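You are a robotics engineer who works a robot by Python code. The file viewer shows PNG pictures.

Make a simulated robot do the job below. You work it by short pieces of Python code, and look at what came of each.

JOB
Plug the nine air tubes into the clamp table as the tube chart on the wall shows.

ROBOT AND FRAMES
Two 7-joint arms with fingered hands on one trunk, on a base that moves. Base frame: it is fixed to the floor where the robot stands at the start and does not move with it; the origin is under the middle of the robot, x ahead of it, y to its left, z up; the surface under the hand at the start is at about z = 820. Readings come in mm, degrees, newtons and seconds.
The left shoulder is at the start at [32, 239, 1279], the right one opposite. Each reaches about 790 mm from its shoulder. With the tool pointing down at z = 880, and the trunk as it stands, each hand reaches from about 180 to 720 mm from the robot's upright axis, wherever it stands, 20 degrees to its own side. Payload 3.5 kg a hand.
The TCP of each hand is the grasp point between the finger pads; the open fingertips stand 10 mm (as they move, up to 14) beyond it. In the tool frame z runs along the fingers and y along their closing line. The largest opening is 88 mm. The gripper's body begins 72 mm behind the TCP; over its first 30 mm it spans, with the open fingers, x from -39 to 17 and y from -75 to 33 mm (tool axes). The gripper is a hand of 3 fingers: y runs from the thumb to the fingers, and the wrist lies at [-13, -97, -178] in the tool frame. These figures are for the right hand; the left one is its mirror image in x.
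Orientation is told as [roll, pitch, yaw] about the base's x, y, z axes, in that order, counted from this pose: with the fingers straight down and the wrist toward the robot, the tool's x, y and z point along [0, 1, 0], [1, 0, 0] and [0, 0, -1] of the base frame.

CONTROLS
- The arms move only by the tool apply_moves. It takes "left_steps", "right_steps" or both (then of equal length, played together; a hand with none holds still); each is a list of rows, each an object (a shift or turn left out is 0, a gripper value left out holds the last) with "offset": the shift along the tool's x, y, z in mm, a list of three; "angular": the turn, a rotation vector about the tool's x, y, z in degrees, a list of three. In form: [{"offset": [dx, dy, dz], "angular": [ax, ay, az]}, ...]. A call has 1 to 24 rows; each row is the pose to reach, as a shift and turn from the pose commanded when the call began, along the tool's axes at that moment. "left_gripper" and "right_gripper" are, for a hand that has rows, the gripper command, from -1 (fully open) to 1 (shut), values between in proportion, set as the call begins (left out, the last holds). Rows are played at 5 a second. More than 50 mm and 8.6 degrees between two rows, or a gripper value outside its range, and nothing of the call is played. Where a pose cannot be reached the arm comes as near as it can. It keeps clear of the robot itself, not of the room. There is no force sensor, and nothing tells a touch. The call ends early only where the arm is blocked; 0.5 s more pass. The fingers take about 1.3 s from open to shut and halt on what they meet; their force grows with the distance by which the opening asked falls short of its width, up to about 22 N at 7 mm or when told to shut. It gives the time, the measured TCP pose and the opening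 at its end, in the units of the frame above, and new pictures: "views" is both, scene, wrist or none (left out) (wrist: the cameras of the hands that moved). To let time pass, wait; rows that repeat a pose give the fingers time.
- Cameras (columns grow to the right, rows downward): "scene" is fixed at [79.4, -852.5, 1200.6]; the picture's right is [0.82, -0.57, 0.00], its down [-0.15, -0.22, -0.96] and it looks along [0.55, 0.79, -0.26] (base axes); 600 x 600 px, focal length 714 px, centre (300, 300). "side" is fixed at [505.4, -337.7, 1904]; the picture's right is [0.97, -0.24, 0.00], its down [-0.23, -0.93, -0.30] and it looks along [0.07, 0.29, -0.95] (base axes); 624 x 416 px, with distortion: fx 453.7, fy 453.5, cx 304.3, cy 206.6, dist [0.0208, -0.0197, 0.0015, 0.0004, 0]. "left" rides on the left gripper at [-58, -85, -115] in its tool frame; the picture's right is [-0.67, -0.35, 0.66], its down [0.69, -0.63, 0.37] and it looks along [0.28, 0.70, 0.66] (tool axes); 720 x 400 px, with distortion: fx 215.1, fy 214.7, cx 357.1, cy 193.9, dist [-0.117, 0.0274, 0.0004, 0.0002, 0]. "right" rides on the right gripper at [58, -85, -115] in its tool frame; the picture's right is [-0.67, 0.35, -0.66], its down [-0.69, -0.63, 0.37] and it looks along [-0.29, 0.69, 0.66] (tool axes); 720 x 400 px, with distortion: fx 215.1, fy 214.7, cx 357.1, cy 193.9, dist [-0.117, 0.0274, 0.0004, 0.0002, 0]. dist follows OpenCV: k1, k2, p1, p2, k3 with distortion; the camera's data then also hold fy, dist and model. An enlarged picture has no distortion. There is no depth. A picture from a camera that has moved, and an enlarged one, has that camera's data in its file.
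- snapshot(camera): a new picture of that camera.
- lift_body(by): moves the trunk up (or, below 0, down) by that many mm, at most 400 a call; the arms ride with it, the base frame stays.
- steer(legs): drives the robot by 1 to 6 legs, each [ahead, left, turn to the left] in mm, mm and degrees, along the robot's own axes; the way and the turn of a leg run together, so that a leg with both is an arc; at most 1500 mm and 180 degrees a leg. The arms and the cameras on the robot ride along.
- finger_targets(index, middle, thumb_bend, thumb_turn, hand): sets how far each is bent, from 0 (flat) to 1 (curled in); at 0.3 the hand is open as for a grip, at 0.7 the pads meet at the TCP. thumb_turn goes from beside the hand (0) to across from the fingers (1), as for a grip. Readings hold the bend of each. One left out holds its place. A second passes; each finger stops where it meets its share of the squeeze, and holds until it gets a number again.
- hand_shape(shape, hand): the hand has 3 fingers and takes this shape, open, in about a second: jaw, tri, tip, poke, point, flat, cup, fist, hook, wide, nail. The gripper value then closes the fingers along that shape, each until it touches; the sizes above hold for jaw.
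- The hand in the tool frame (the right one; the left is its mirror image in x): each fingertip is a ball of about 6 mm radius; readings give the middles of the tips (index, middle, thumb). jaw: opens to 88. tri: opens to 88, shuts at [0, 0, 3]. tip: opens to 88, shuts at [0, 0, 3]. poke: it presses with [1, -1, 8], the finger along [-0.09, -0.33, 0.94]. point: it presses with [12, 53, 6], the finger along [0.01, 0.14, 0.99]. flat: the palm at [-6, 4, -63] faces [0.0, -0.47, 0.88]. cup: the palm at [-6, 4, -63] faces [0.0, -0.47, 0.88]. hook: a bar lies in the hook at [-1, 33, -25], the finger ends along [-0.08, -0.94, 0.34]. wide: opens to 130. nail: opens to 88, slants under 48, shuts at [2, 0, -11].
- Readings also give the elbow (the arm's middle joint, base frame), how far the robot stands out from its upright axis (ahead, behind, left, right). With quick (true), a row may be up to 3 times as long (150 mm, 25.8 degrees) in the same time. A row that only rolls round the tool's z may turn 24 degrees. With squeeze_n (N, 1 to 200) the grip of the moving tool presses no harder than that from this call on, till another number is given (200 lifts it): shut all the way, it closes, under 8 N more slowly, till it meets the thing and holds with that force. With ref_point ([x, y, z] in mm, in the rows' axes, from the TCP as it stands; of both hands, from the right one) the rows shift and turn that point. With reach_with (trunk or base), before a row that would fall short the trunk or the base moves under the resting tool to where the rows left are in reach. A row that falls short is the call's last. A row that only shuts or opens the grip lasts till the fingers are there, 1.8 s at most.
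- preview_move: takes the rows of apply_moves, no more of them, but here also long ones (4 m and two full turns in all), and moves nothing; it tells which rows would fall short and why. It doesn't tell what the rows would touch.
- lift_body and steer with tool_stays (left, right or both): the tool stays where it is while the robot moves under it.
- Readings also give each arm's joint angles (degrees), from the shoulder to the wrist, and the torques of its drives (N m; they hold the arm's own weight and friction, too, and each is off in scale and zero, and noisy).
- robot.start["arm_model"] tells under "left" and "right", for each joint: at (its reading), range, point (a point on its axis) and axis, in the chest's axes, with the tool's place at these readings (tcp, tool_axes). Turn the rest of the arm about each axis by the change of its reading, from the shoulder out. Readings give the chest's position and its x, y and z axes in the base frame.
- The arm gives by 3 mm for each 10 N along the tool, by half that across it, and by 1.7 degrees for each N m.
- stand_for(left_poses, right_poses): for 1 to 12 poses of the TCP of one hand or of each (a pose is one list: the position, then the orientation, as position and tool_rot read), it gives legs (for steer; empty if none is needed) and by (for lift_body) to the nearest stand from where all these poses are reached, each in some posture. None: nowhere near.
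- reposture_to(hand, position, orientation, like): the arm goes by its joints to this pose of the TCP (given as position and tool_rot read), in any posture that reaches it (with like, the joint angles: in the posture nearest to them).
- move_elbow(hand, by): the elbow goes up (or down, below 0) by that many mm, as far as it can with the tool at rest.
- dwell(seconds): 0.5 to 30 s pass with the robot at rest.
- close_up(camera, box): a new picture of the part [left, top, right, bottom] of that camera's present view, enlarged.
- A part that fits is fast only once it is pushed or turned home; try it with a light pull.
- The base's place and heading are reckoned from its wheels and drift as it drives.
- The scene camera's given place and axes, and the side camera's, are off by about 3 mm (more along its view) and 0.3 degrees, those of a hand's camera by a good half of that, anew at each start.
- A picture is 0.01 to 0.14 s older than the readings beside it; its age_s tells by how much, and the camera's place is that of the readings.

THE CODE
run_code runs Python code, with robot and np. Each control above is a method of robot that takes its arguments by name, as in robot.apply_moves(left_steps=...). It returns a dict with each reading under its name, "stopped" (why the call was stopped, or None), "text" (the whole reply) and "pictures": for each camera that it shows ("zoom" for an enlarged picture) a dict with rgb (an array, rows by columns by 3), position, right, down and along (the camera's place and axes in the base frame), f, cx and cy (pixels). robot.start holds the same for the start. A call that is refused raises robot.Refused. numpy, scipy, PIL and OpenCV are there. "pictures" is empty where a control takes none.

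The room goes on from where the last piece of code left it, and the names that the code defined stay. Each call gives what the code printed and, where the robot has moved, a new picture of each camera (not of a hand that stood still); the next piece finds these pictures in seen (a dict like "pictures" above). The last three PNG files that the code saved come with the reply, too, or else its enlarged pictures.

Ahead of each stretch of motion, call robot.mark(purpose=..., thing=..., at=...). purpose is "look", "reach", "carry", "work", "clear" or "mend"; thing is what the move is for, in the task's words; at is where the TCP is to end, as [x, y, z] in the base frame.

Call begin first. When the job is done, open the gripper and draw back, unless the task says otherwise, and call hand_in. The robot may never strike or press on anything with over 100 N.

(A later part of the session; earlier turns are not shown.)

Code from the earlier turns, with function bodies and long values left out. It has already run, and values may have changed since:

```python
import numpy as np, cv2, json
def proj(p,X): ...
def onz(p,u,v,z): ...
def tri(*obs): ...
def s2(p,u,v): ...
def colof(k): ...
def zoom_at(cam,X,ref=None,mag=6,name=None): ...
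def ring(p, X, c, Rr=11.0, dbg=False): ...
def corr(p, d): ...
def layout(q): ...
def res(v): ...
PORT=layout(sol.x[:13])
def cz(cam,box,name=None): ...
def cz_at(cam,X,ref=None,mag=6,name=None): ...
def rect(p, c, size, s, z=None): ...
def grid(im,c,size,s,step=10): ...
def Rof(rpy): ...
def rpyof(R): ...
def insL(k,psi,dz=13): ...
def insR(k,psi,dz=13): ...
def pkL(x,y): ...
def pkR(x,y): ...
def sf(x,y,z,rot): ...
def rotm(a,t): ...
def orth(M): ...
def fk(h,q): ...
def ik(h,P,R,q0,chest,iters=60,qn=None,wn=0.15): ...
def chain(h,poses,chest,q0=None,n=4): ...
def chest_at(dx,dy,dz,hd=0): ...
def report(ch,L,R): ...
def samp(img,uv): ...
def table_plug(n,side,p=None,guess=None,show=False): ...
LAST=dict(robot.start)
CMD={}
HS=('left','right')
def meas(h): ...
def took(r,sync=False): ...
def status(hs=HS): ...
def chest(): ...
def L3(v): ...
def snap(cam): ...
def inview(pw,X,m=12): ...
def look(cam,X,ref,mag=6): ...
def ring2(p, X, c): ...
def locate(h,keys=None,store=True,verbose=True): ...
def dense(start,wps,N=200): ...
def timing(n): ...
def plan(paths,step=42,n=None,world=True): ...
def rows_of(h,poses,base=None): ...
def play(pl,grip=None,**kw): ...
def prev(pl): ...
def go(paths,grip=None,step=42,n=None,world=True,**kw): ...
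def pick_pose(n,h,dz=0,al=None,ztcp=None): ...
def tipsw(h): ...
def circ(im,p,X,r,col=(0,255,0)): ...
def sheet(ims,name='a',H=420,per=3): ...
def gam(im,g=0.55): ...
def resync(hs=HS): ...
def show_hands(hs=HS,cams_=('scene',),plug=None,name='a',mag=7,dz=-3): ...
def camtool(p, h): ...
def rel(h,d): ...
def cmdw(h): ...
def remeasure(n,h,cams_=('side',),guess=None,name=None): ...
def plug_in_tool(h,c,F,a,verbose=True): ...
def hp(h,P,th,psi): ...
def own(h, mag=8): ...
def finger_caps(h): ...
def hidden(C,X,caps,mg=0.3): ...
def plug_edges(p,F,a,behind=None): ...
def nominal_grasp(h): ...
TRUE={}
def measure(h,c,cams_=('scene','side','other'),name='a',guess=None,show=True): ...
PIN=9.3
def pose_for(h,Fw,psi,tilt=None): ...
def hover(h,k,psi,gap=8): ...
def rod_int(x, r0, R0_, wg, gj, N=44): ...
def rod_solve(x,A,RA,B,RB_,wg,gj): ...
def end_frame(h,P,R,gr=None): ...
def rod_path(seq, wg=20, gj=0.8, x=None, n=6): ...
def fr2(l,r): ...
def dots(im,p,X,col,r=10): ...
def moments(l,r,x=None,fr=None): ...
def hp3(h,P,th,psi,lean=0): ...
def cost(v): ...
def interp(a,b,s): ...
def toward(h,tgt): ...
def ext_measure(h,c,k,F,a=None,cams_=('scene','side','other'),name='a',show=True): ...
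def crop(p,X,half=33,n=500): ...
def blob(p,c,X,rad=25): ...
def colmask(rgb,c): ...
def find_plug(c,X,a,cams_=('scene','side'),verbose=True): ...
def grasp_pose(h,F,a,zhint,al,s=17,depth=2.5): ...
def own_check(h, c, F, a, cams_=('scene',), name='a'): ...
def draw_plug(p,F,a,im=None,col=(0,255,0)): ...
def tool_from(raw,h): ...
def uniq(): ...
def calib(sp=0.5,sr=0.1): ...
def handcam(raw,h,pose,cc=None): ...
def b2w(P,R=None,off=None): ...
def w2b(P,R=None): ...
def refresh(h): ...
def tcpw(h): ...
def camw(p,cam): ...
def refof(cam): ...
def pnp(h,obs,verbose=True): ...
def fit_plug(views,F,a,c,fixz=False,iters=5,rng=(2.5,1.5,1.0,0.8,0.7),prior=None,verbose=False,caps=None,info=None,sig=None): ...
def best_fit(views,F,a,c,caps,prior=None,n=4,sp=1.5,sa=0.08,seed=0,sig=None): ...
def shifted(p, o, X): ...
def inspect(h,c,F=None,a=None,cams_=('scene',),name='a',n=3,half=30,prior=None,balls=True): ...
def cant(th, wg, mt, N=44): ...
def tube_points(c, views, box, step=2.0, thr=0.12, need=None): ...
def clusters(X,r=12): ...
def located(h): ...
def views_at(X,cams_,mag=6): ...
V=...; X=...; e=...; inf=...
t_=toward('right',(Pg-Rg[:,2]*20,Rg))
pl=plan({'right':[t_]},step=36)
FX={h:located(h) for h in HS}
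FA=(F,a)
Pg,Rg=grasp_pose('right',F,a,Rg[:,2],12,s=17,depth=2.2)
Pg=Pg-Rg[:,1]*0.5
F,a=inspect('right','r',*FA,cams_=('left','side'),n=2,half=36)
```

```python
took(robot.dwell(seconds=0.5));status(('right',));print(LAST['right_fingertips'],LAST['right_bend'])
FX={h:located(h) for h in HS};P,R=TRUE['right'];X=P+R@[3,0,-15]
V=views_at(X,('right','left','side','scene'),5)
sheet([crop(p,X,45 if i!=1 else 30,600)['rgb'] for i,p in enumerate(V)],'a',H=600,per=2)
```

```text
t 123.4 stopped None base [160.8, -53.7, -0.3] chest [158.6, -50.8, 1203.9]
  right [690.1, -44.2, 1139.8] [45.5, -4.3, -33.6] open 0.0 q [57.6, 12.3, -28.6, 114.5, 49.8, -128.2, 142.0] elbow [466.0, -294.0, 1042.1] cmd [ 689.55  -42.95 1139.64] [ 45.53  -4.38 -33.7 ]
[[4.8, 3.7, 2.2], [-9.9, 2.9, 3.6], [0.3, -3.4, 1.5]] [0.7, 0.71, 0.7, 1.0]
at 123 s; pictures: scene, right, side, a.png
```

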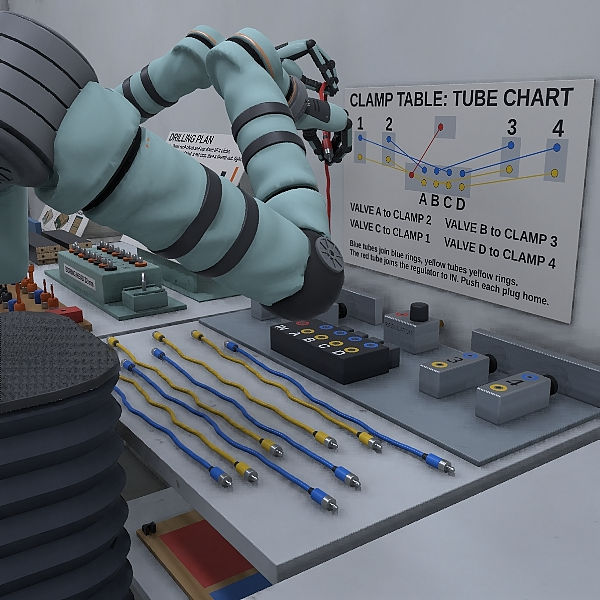

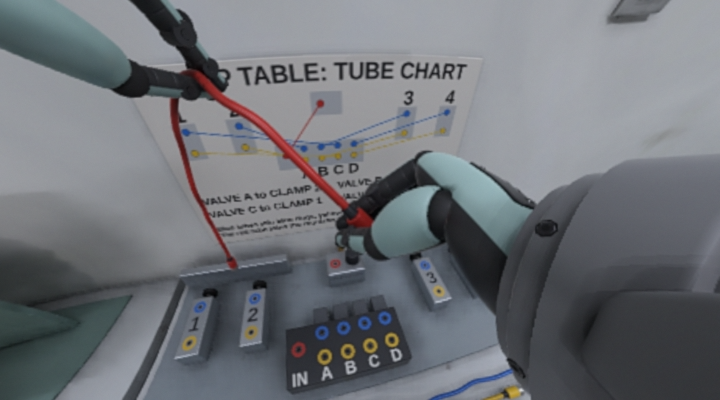

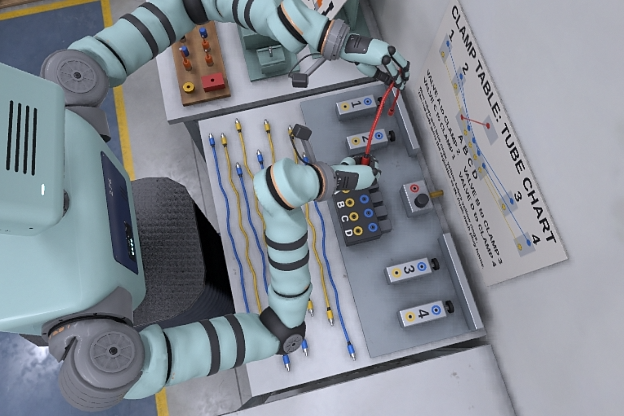

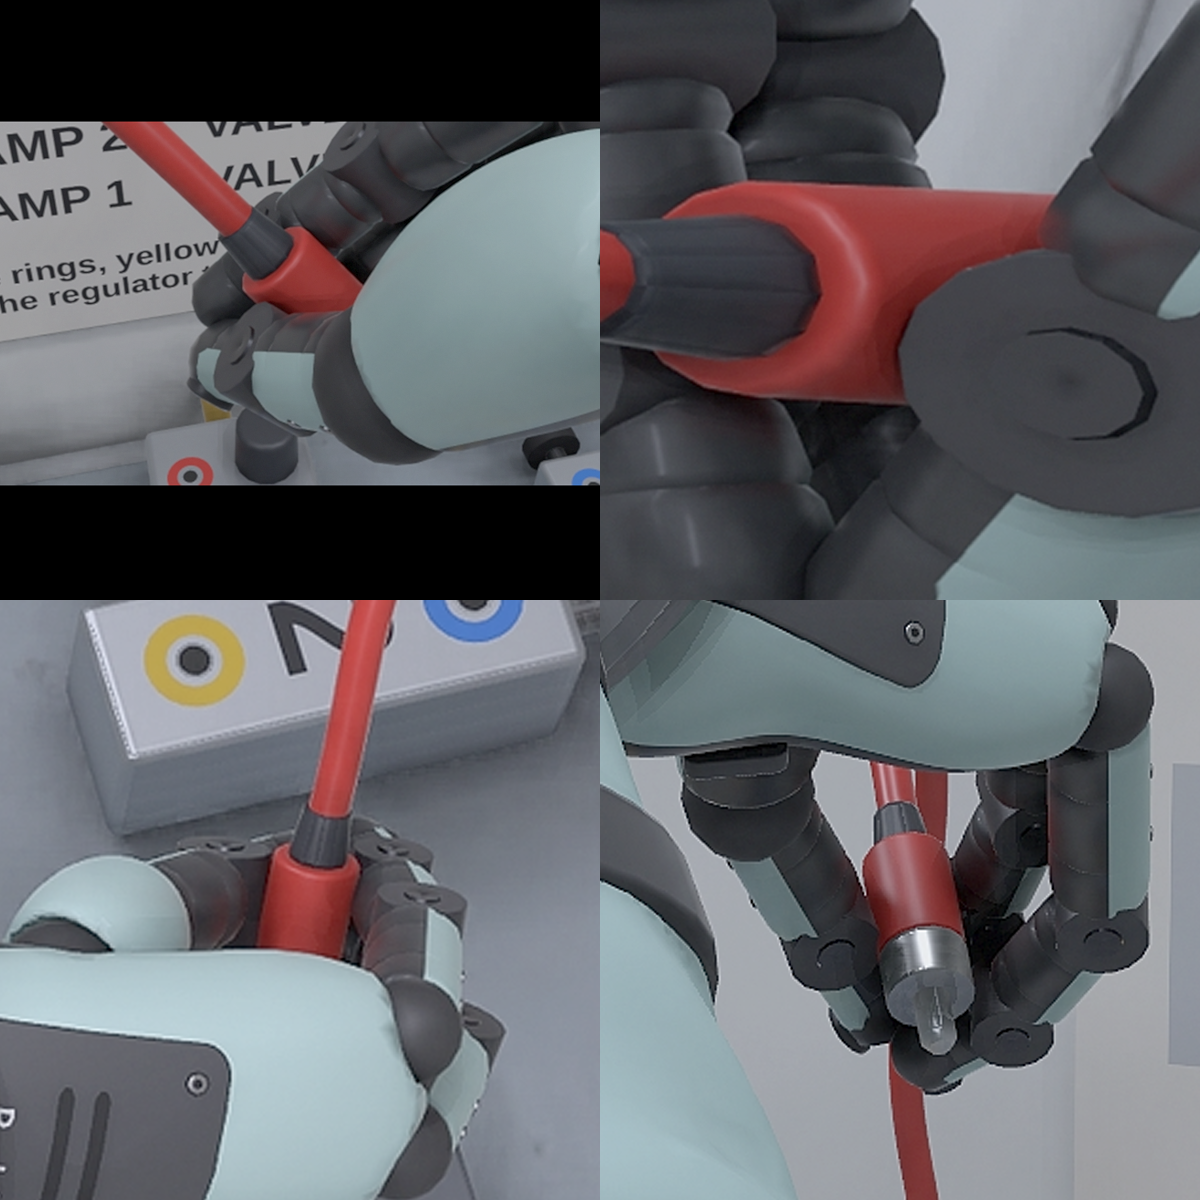

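```python
play({'right':[CMD['right']]},grip={'right':0.5});took(robot.dwell(seconds=1.0));status(('right',));print(LAST['right_fingertips'])
FX={h:located(h) for h in HS}
V=views_at(FA[0]+17*FA[1],('right','side','scene'),5);M,e=tri(*[(p,*blob(p,'r',FA[0]+17*FA[1])) for p in V[:2]]);print(M,e,FA[0]+17*FA[1])
F,a=inspect('right','r',*FA,cams_=('side','scene'),n=4,half=36)
```

```text
t 125.9 stopped None base [160.8, -53.7, -0.3] chest [158.7, -50.8, 1203.9]
  right [690.1, -44.1, 1139.8] [45.5, -4.3, -33.6] open 21.5 q [57.6, 12.3, -28.6, 114.5, 49.8, -128.2, 142.0] elbow [466.0, -294.0, 1042.1] cmd [ 689.55  -42.95 1139.64] [ 45.53  -4.38 -33.7 ]
[[5.4, 16.8, 3.0], [-9.6, 17.3, 3.3], [-0.4, -18.3, 3.0]]
[ 688.22  -44.78 1140.2 ] [0.41, 0.41] [ 691.92  -41.93 1137.2 ]
  pnp right 15 d [ 0.47 -0.31 -0.45 -0.07 -0.01  0.  ] rms 0.32
  right score 96/123 {'right': 38, 'side': 45, 'scene': 40} off [ 0.05 -0.36 -0.35 -0.05  0.05  0.2 ] sd [0.16 0.14 0.17 0.09 0.12]
    F [ 684.55  -51.85 1126.6 ] a [0.28 0.5  0.82] | s at TCP 15.6 yz [-1.44 -2.06] alpha 9.6 side 1.0
at 126 s; pictures: scene, right, side, a.png
```

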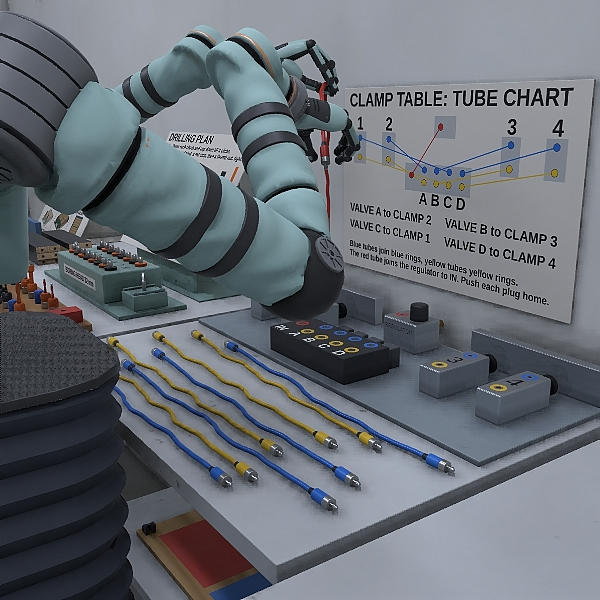

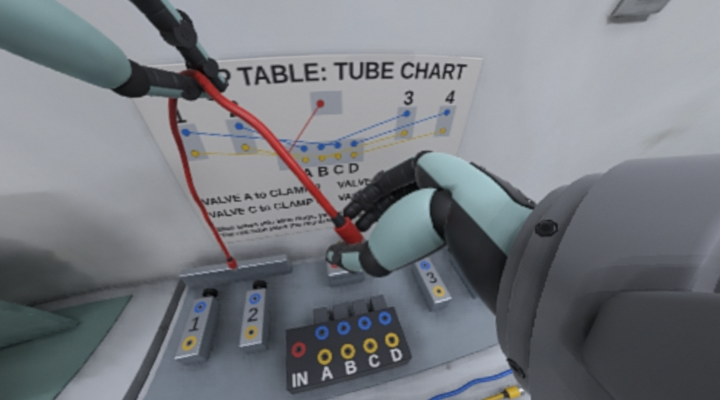

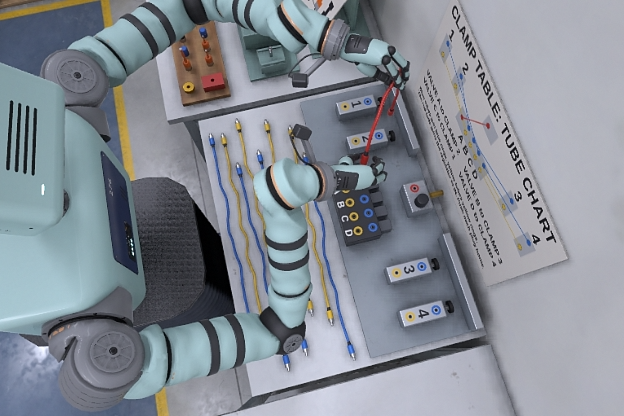

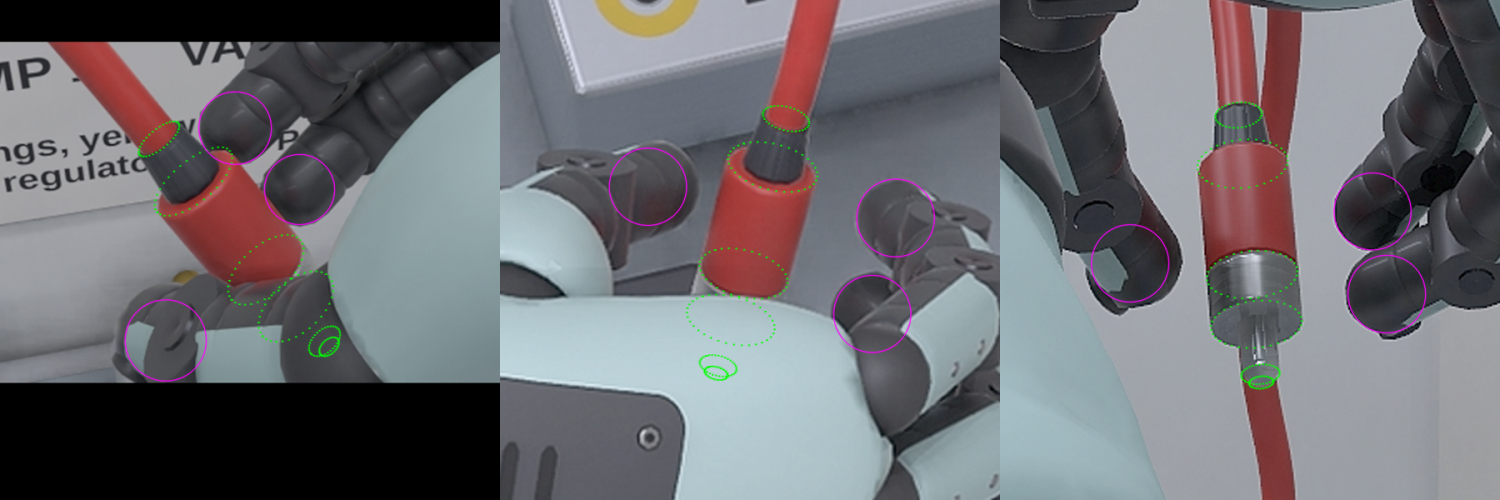

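```python
FA=(F,a);Pg,Rg=grasp_pose('right',F,a,TRUE['right'][1][:,2],10,s=15.8,depth=3.3)
go({'right':[toward('right',(Pg,Rg))]},n=2,grip={'right':0.57})
play({'right':[CMD['right']]},grip={'right':1},squeeze_n=5);status(('right',));print(LAST['right_fingertips'],LAST['right_bend'])
F,a=inspect('right','r',*FA,cams_=('side','scene'),n=2,half=30);O1=own('right')
```

```text
t 128.2 stopped None base [160.8, -53.7, -0.3] chest [158.6, -50.8, 1203.9]
  right [687.2, -45.4, 1144.5] [45.0, -3.9, -34.4] open 10.3 q [57.8, 10.9, -27.2, 114.8, 51.3, -131.9, 143.0] elbow [466.3, -285.9, 1046.3] cmd [ 686.31  -45.25 1143.45] [ 45.14  -3.64 -34.43]
[[4.5, 9.4, 3.2], [-8.8, 10.0, 2.7], [-0.6, -11.1, 1.2]] [0.66, 0.66, 0.65, 1.0]
  pnp right 16 d [-0.28 -0.54 -1.08 -0.01  0.04  0.13] rms 0.35
  right score 65/82 {'right': 29, 'side': 27, 'scene': 26} off [-0.07 -0.14 -0.22  0.04  0.14  0.06] sd [0.17 0.15 0.18 0.12 0.13]
    F [ 685.83  -50.68 1125.51] a [0.29 0.47 0.84] | s at TCP 16.4 yz [0.23 5.16] alpha 11.8 side 1.6
at 128 s; pictures: scene, right, side, a.png
```

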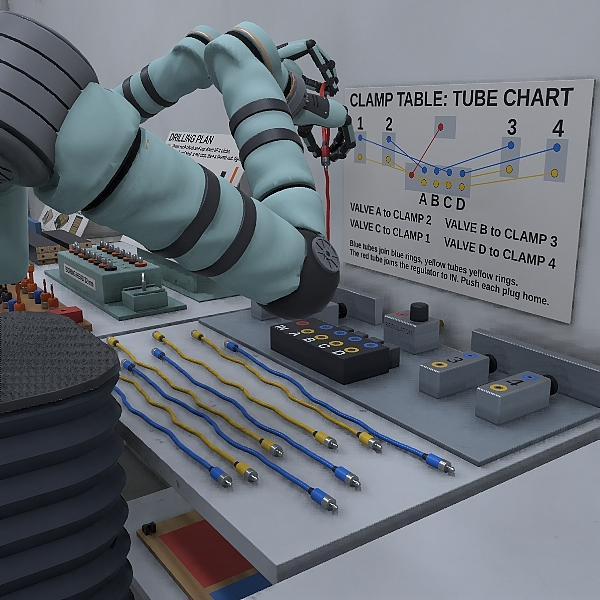

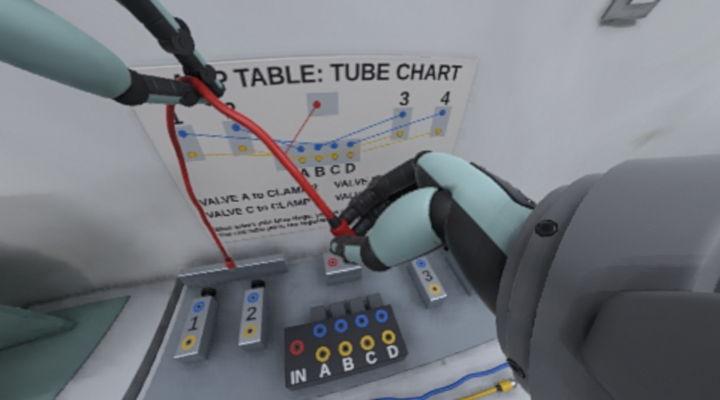

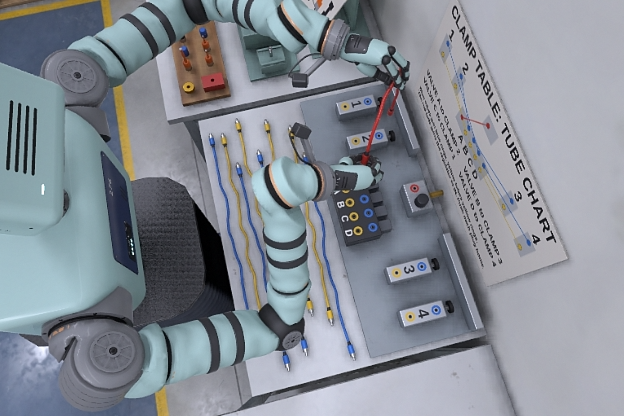

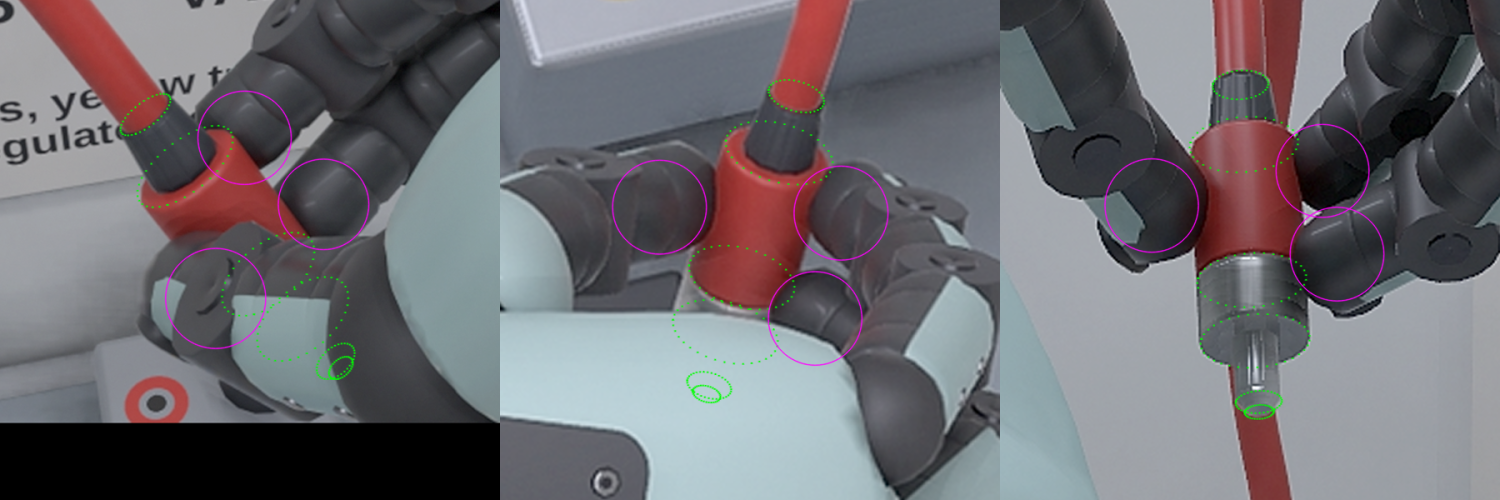

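```python
play({'right':[CMD['right']]},grip={'right':1},squeeze_n=9);print(LAST['time_s'],LAST['right_opening'],LAST['right_fingertips'],LAST['right_bend'])
O2=own('right')
F,a=inspect('right','r',cams_=('side','scene'),n=1,half=30,name=None);O3=own('right')
def diff(A,B):
    g=lambda o:cv2.cvtColor(gam(o['rgb'],0.6),cv2.COLOR_RGB2GRAY);return np.stack([g(A),g(B),g(B)],-1)
sheet([gam(O1['rgb'],.7),gam(O2['rgb'],.7),diff(O1,O2),diff(O2,O3)],'a',H=400,per=2)
```

```text
128.7 9.3 [[4.5, 9.4, 3.2], [-8.6, 8.9, 3.1], [-0.6, -11.1, 1.2]] [0.67, 0.67, 0.66, 1.0]
  pnp right 16 d [-0.46  0.02 -0.48 -0.01  0.03  0.06] rms 0.33
  right score 61/78 {'right': 28, 'side': 26, 'scene': 24} off [-0.04 -0.29 -0.27  0.04  0.06  0.16] sd [0.17 0.15 0.18 0.12 0.13]
    F [ 685.56  -50.67 1125.46] a [0.29 0.47 0.83] | s at TCP 16.4 yz [-0.21  5.06] alpha 11.5 side 1.5
at 129 s; pictures: scene, side, a.png
```

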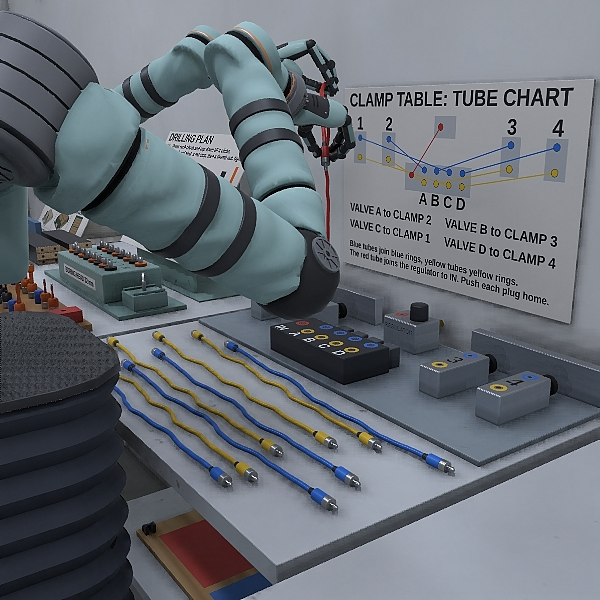

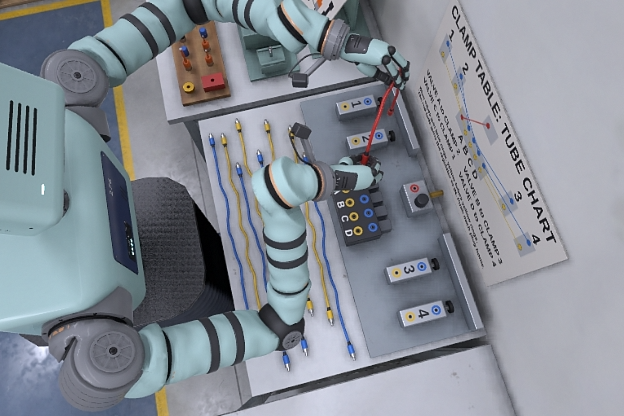

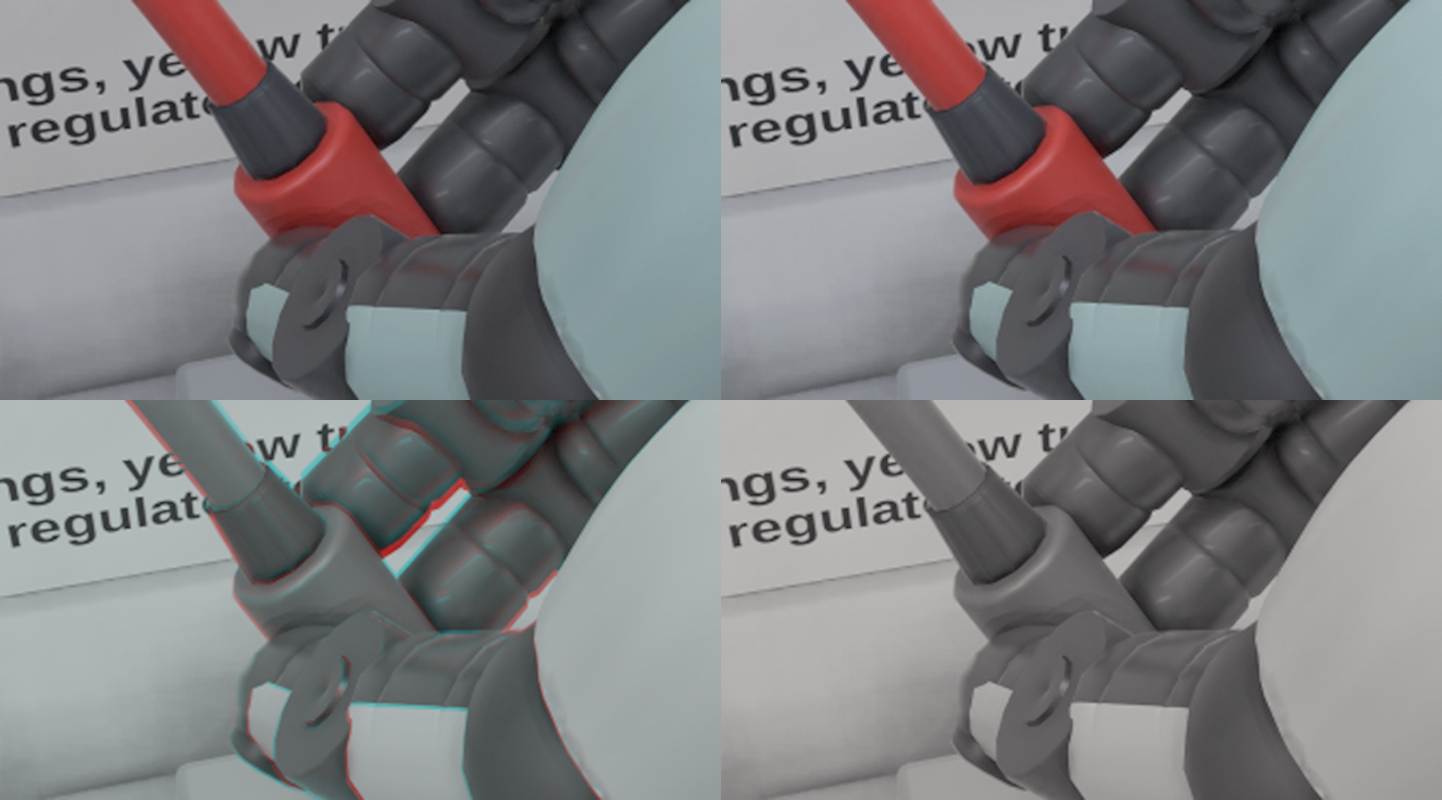

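```python
play({'right':[CMD['right']]},grip={'right':1},squeeze_n=13);print(LAST['time_s'],LAST['right_opening'],LAST['right_fingertips'],LAST['right_bend'])
O4=own('right');took(robot.dwell(seconds=1.5));print(LAST['time_s'],LAST['right_opening'],LAST['right_fingertips'],LAST['right_bend']);O5=own('right')
F,a=inspect('right','r',cams_=('side','scene'),n=1,half=30,name='b')
sheet([diff(O3,O4),diff(O4,O5)],'a',H=400,per=2)
```

```text
129.2 7.2 [[3.6, 9.6, 2.8], [-10.0, 8.7, 3.2], [0.3, -10.0, 2.0]] [0.67, 0.67, 0.66, 1.0]
130.7 7.7 [[3.6, 9.6, 2.8], [-8.2, 9.6, 3.6], [0.3, -10.0, 2.0]] [0.67, 0.68, 0.66, 1.0]
  pnp right 16 d [-0.47  0.04 -0.48 -0.02  0.03  0.06] rms 0.32
  right score 58/76 {'right': 28, 'side': 24, 'scene': 24} off [-0.04 -0.28 -0.29  0.03  0.09  0.16] sd [0.18 0.15 0.18 0.12 0.13]
    F [ 685.56  -50.68 1125.19] a [0.3  0.47 0.83] | s at TCP 16.6 yz [-0.1   5.24] alpha 11.3 side 1.9
at 131 s; pictures: scene, side, b.png, a.png
```

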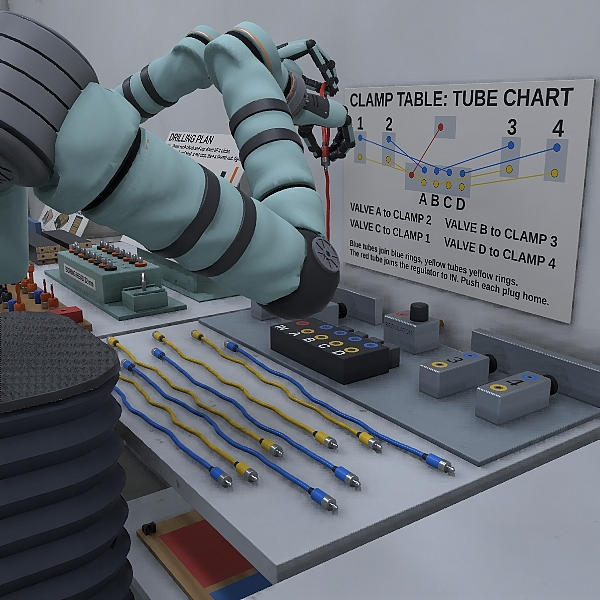

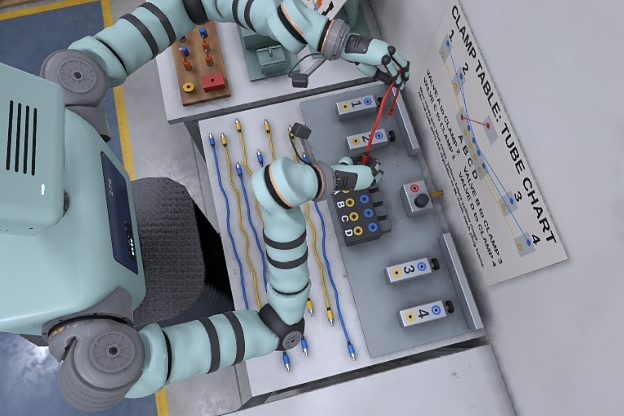

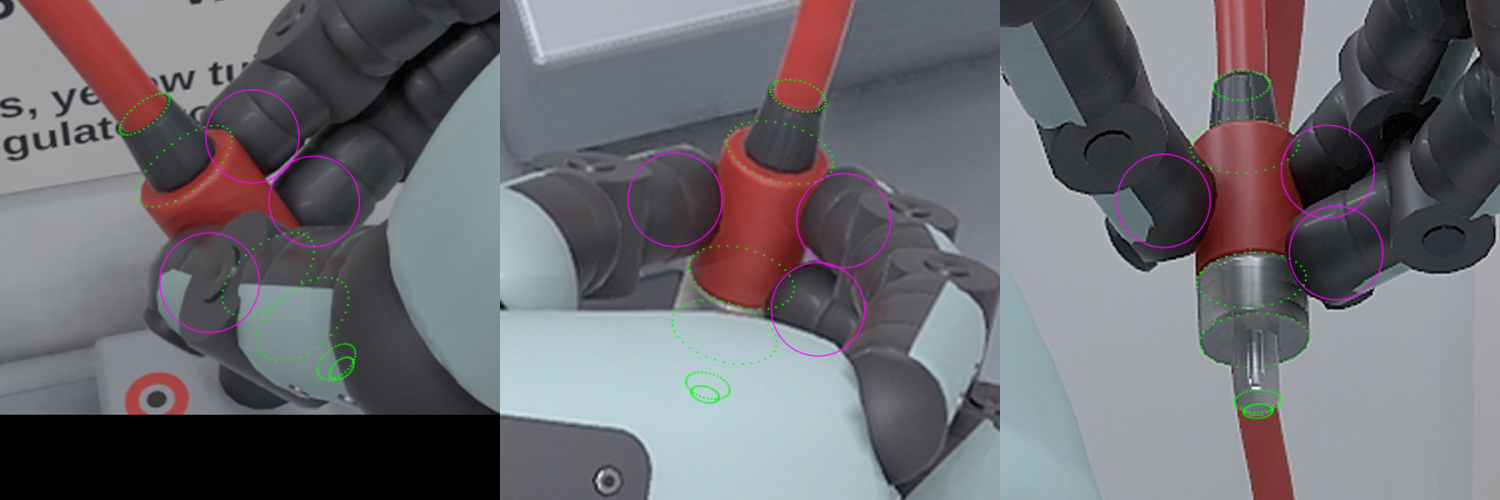

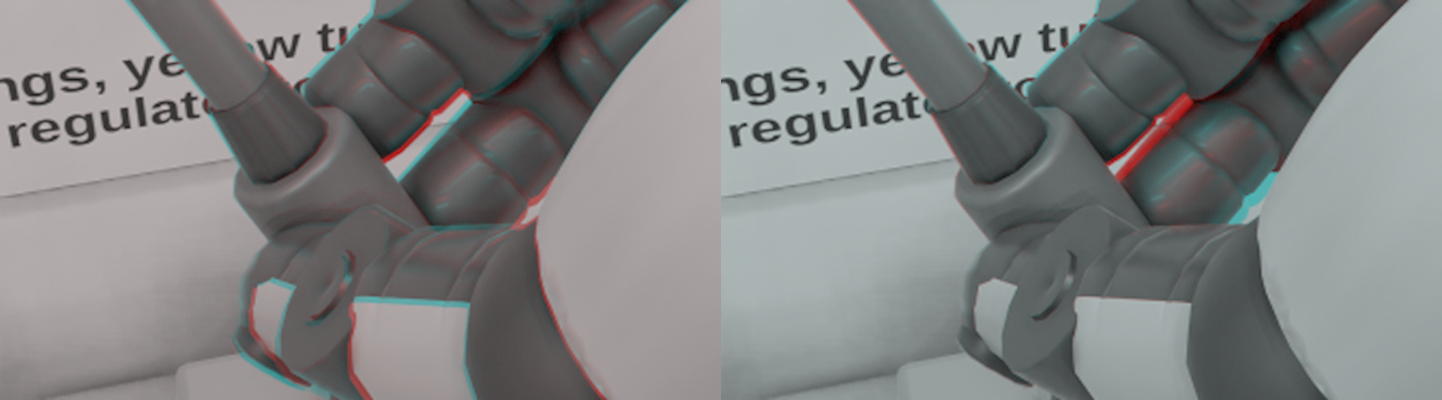

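```python
robot.mark(purpose='carry',thing='red tube plug to IN',at=L3(PORT['IN']+[0,0,17]))
def unit(v): v=np.array(v,float);return v/np.linalg.norm(v)
ring1=np.array([760,85,1190.]);d1=unit([0.27,0.37,0.89])
r1=pose_for('right',ring1-d1*(238+34),42,tilt=d1)
d0=unit([0.38,0.47,0.8]);ring0=np.array([762,55,1216.]);r0=pose_for('right',ring0-d0*(165+34),38,tilt=d0)
Rl=cmdw('left')[1];print(r0[0],rpyof(r0[1]),r1[0],rpyof(r1[1]))
pl=plan({'left':[(ring0,Rl),(ring1,Rl)],'right':[toward('right',r0),toward('right',r1)]},step=17);prev(pl)
play(pl,grip={'right':1,'left':1},squeeze_n=10);status()
F,a=inspect('right','r',cams_=('side','scene'),n=2,half=30)
```

```text
[ 690.86  -33.31 1074.42] [ 41.62  -0.59 -36.52] [688.37 -12.44 966.21] [ 51.49  -4.2  -40.04]
12 rows; every row is in reach
left fingertips at the last pose, as now bent (base frame): [[760.0, 78.0, 1190.0], [766.0, 91.0, 1188.0], [759.0, 85.0, 1187.0]]
right fingertips at the last pose, as now bent (base frame): [[696.0, -15.0, 969.0], [692.0, -21.0, 959.0], [680.0, -5.0, 965.0]]
t 133.7 stopped None base [160.8, -53.7, -0.3] chest [158.4, -50.7, 1203.4]
  left [759.1, 84.5, 1190.6] [-0.3, -47.8, -35.1] open 0.1 q [56.0, 59.3, -32.3, 107.9, 56.3, -35.6, 40.7] elbow [415.6, 400.6, 1142.8] cmd [ 758.46   84.96 1190.5 ] [  0.   -48.   -34.86]
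  right [685.5, -14.1, 965.2] [51.7, -3.9, -39.7] open 0.1 q [41.9, 14.1, -50.0, 105.2, 13.8, -96.9, 150.5] elbow [404.2, -314.0, 978.1] cmd [686.33 -11.86 966.92] [ 51.68  -4.01 -40.06]
  pnp right 14 d [-0.75  0.43  1.17 -0.06 -0.03  0.05] rms 0.28
code27:18: RuntimeWarning: invalid value encountered in sqrt
  Q=F+a*17;v=C-Q;ax=v@a;v=v-a*ax;d=np.linalg.norm(v);v/=d;w=np.cross(a,v);c=RB/d;sn=np.sqrt(1-c*c)
  right score 9/16 {'right': 0, 'side': 16, 'scene': 0} off [ 0.  0. -0. -0.  0.  0.] sd [ 5.27  8.05 18.38  6.59  4.22]
    F [697.18   3.34 951.  ] a [-0.19 -0.31  0.93] | s at TCP -1.8 yz [-3.42 26.35] alpha 59.0 side 6.4
at 135 s; pictures: scene, right, left, side, a.png
```

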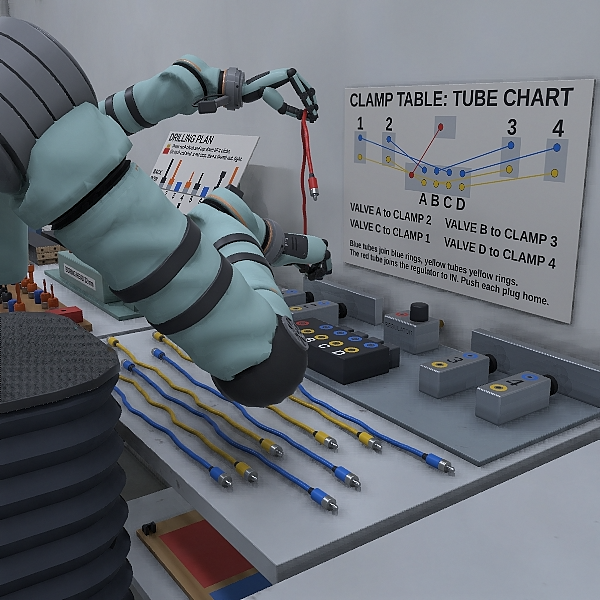

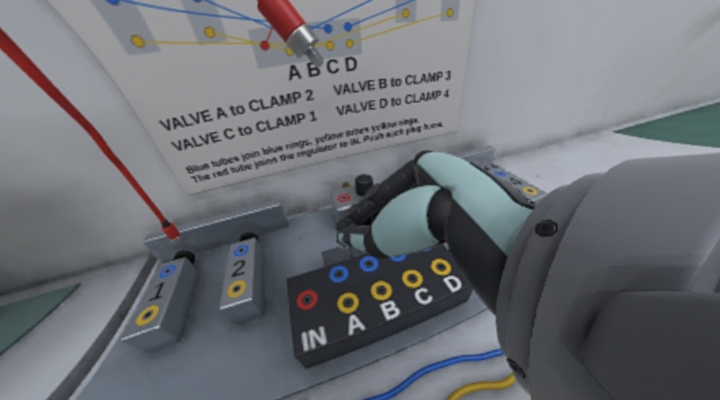

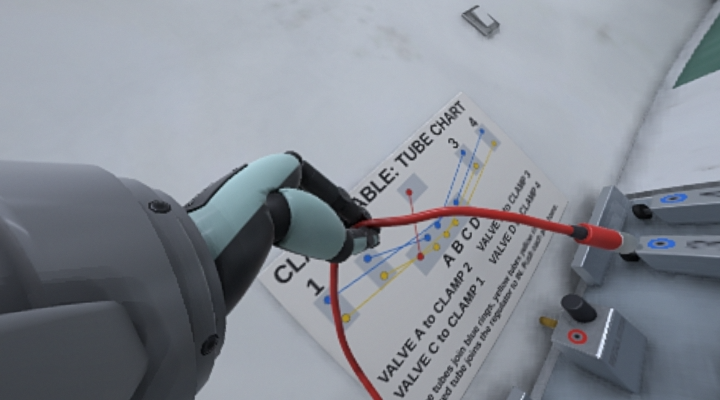

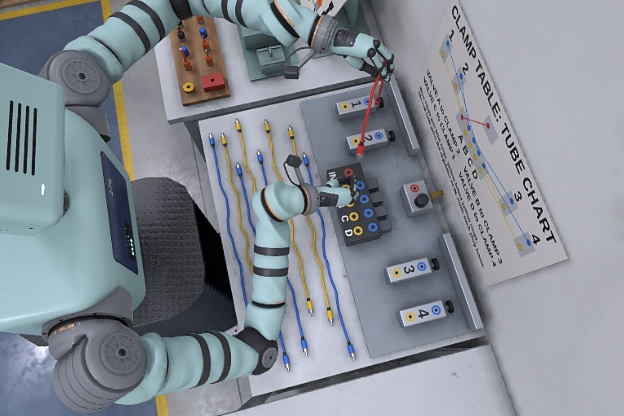

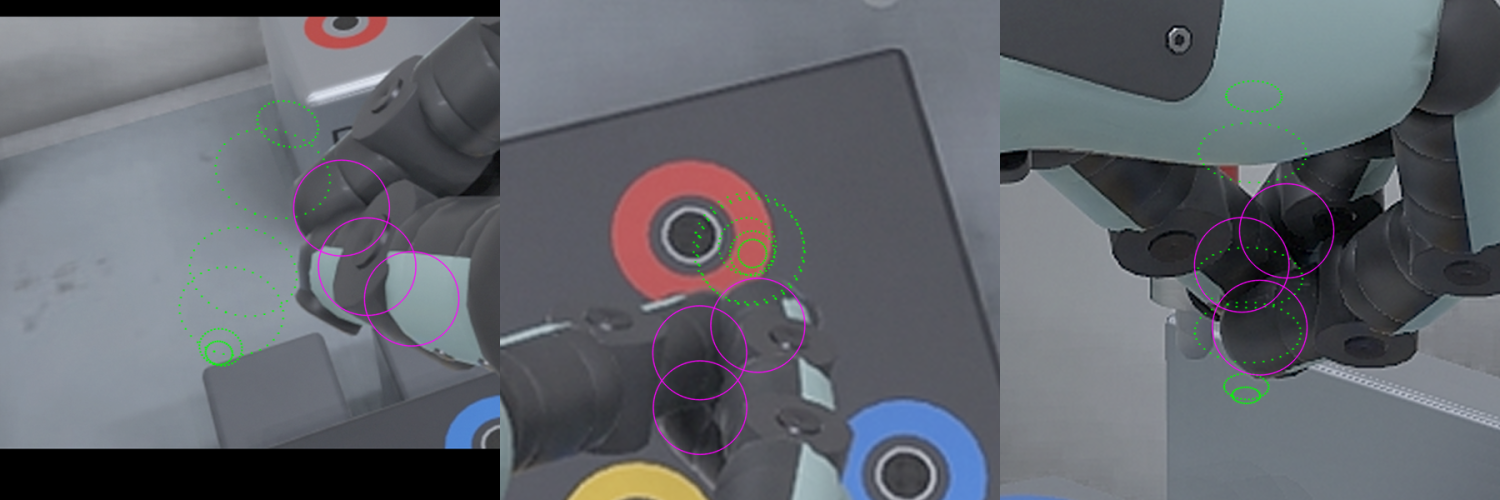

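```python
FX={h:located(h) for h in HS}
X,e=tri((refof('right'),172,231),(refof('side'),381,104));print(X,e)
V=views_at(X,('right','side'),6);M,e=tri(*[(p,*blob(p,'r',X)) for p in V])
sc_,F,a,nn,inf=best_fit(V,M-[0,0,17],np.array([0,0,1.]),'r',None,n=3,sig=[0.3,0.4]);print(M,e,sc_,nn,F,a,inf['off'].ravel());FB=(F,a)
sheet([draw_plug(crop(shifted(p,o,M),M,35),F,a) for p,o in zip(V,inf['off'])],'a',H=500)
Pl,Rl=cmdw('left');print('tip offset from ring',F-PIN*a-Pl)
```

```text
[820.7  176.54 919.2 ] [4.68, 4.68]
[812.13 176.31 922.29] [0.97, 0.97] 64.55517019935552 90 [816.74 181.15 905.4 ] [-0.06 -0.08  0.99] [-0.09 -0.14 -0.4   0.12]
tip offset from ring [  57.33   96.87 -293.85]
at 135 s; pictures: a.png
```

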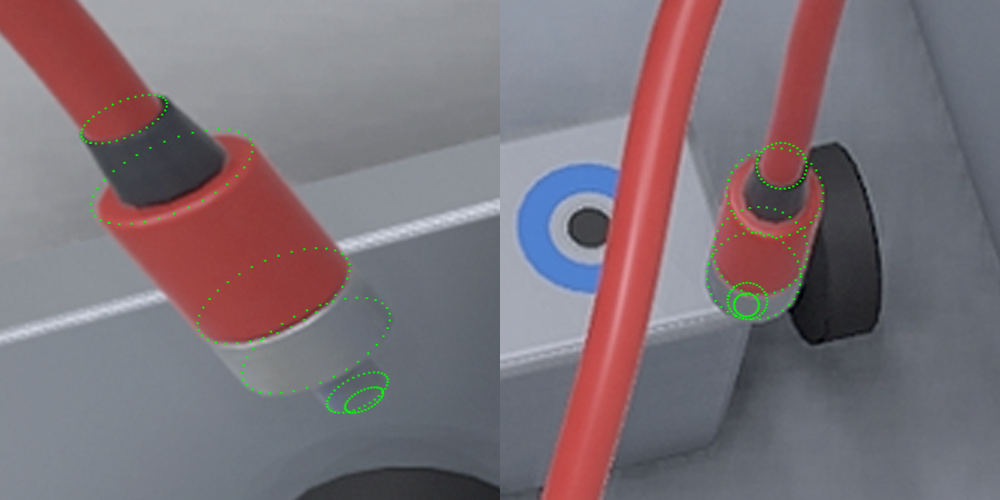

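```python
robot.mark(purpose='carry',thing='red tube plug to the regulator',at=[760,-115,1192])
Rl2=rotm([0,0,1],np.radians(-20))@Rl
pl=plan({'left':[(np.array([758,-20,1200.]),interp((Pl,Rl),(Pl,Rl2),0.55)[1]),(np.array([760,-113,1192.]),Rl2)],'right':[hp('right',[640,-110,945],85,45),hp('right',[625,-165,935],90,45)]},step=15);prev(pl)
play(pl,grip={'right':0.42});status()
def hang_measure(X,a,cams_=('scene','right','side'),k='R',name='a',n=2):
    global FX
    FX={h:located(h) for h in HS if h in cams_}
    V=views_at(X,cams_,6);bl=[blob(p,'r',X) for p in V];M,e=tri(*[(p,*b) for p,b in zip(V[:2],bl[:2])])
    if np.linalg.norm(M-X)>25 or max(e)>3: M=X
    sc_,F,a,nn,inf=best_fit(V,M-17*a,a,'r',None,n=n,sig=[0.2]*len(V));print('score %.0f/%d'%(sc_,nn),'F',F,'tilt',np.degrees(a[:2]),'tip-port',F-PIN*a-PORT[k],inf['off'].ravel())
    if name: sheet([draw_plug(crop(shifted(p,o,M),F+5*a,38),F,a) for p,o in zip(V,inf['off'])],name,H=500)
    return F,a
```

```text
15 rows; every row is in reach
left fingertips at the last pose, as now bent (base frame): [[757.0, -119.0, 1192.0], [768.0, -110.0, 1190.0], [759.0, -113.0, 1189.0]]
right fingertips at the last pose, as now bent (base frame): [[631.0, -166.0, 939.0], [626.0, -166.0, 926.0], [624.0, -164.0, 934.0]]
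t 138.9 stopped None base [160.8, -53.7, -0.3] chest [159.0, -50.9, 1204.3]
  left [758.9, -115.5, 1193.0] [-0.6, -48.0, -54.5] open 0.1 q [75.6, 37.5, -49.0, 89.3, 68.0, -26.7, 23.1] elbow [494.0, 281.2, 1164.4] cmd [ 758.95 -113.04 1192.5 ] [  0.   -48.   -54.86]
  right [623.0, -165.8, 935.4] [77.6, 0.2, -44.4] open 24.4 q [0.6, 22.0, -29.8, 120.9, -22.7, -45.0, 144.7] elbow [199.2, -390.1, 919.5] cmd [ 624.07 -165.38  935.5 ] [ 78.     0.   -44.86]
at 139 s; pictures: scene, right, left, side
```

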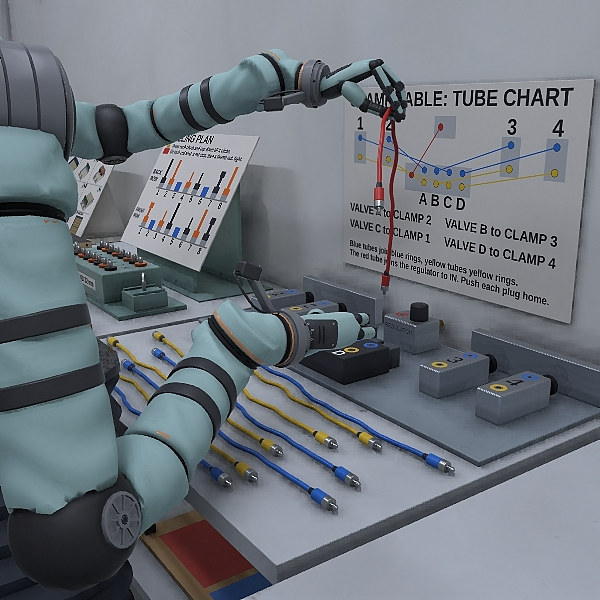

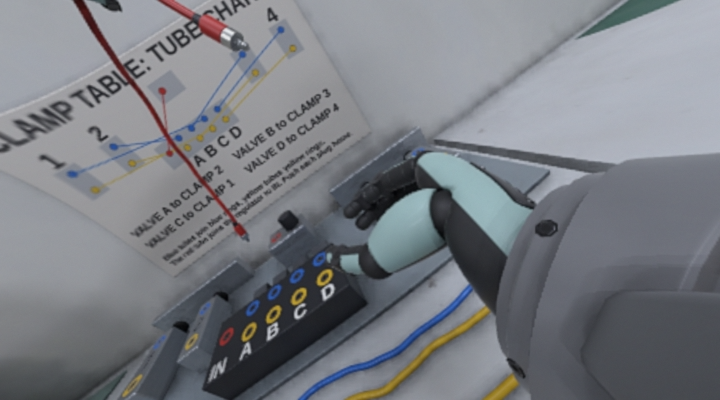

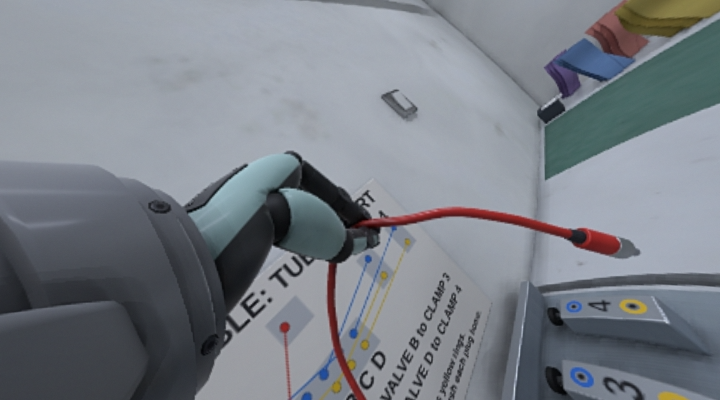

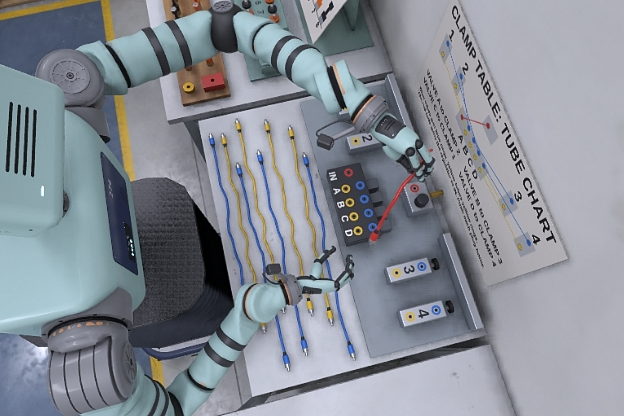

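```python
F,a=hang_measure(PORT['R']+[0,0,46],unit([-0.08,-0.05,1]))
F,a=hang_measure(F+17*a,a)
```

```text
score 67/90 F [842.18 -31.85 910.56] tilt [-4.55 -6.73] tip-port [-3.86 13.42 23.81] [-0.08 -0.08  0.06 -0.    0.    0.  ]
score 66/90 F [842.41 -31.61 910.58] tilt [-4.64 -6.89] tip-port [-3.62 13.69 23.84] [-0.09  0.    0.02 -0.05  0.    0.  ]
at 141 s; pictures: a.png
```

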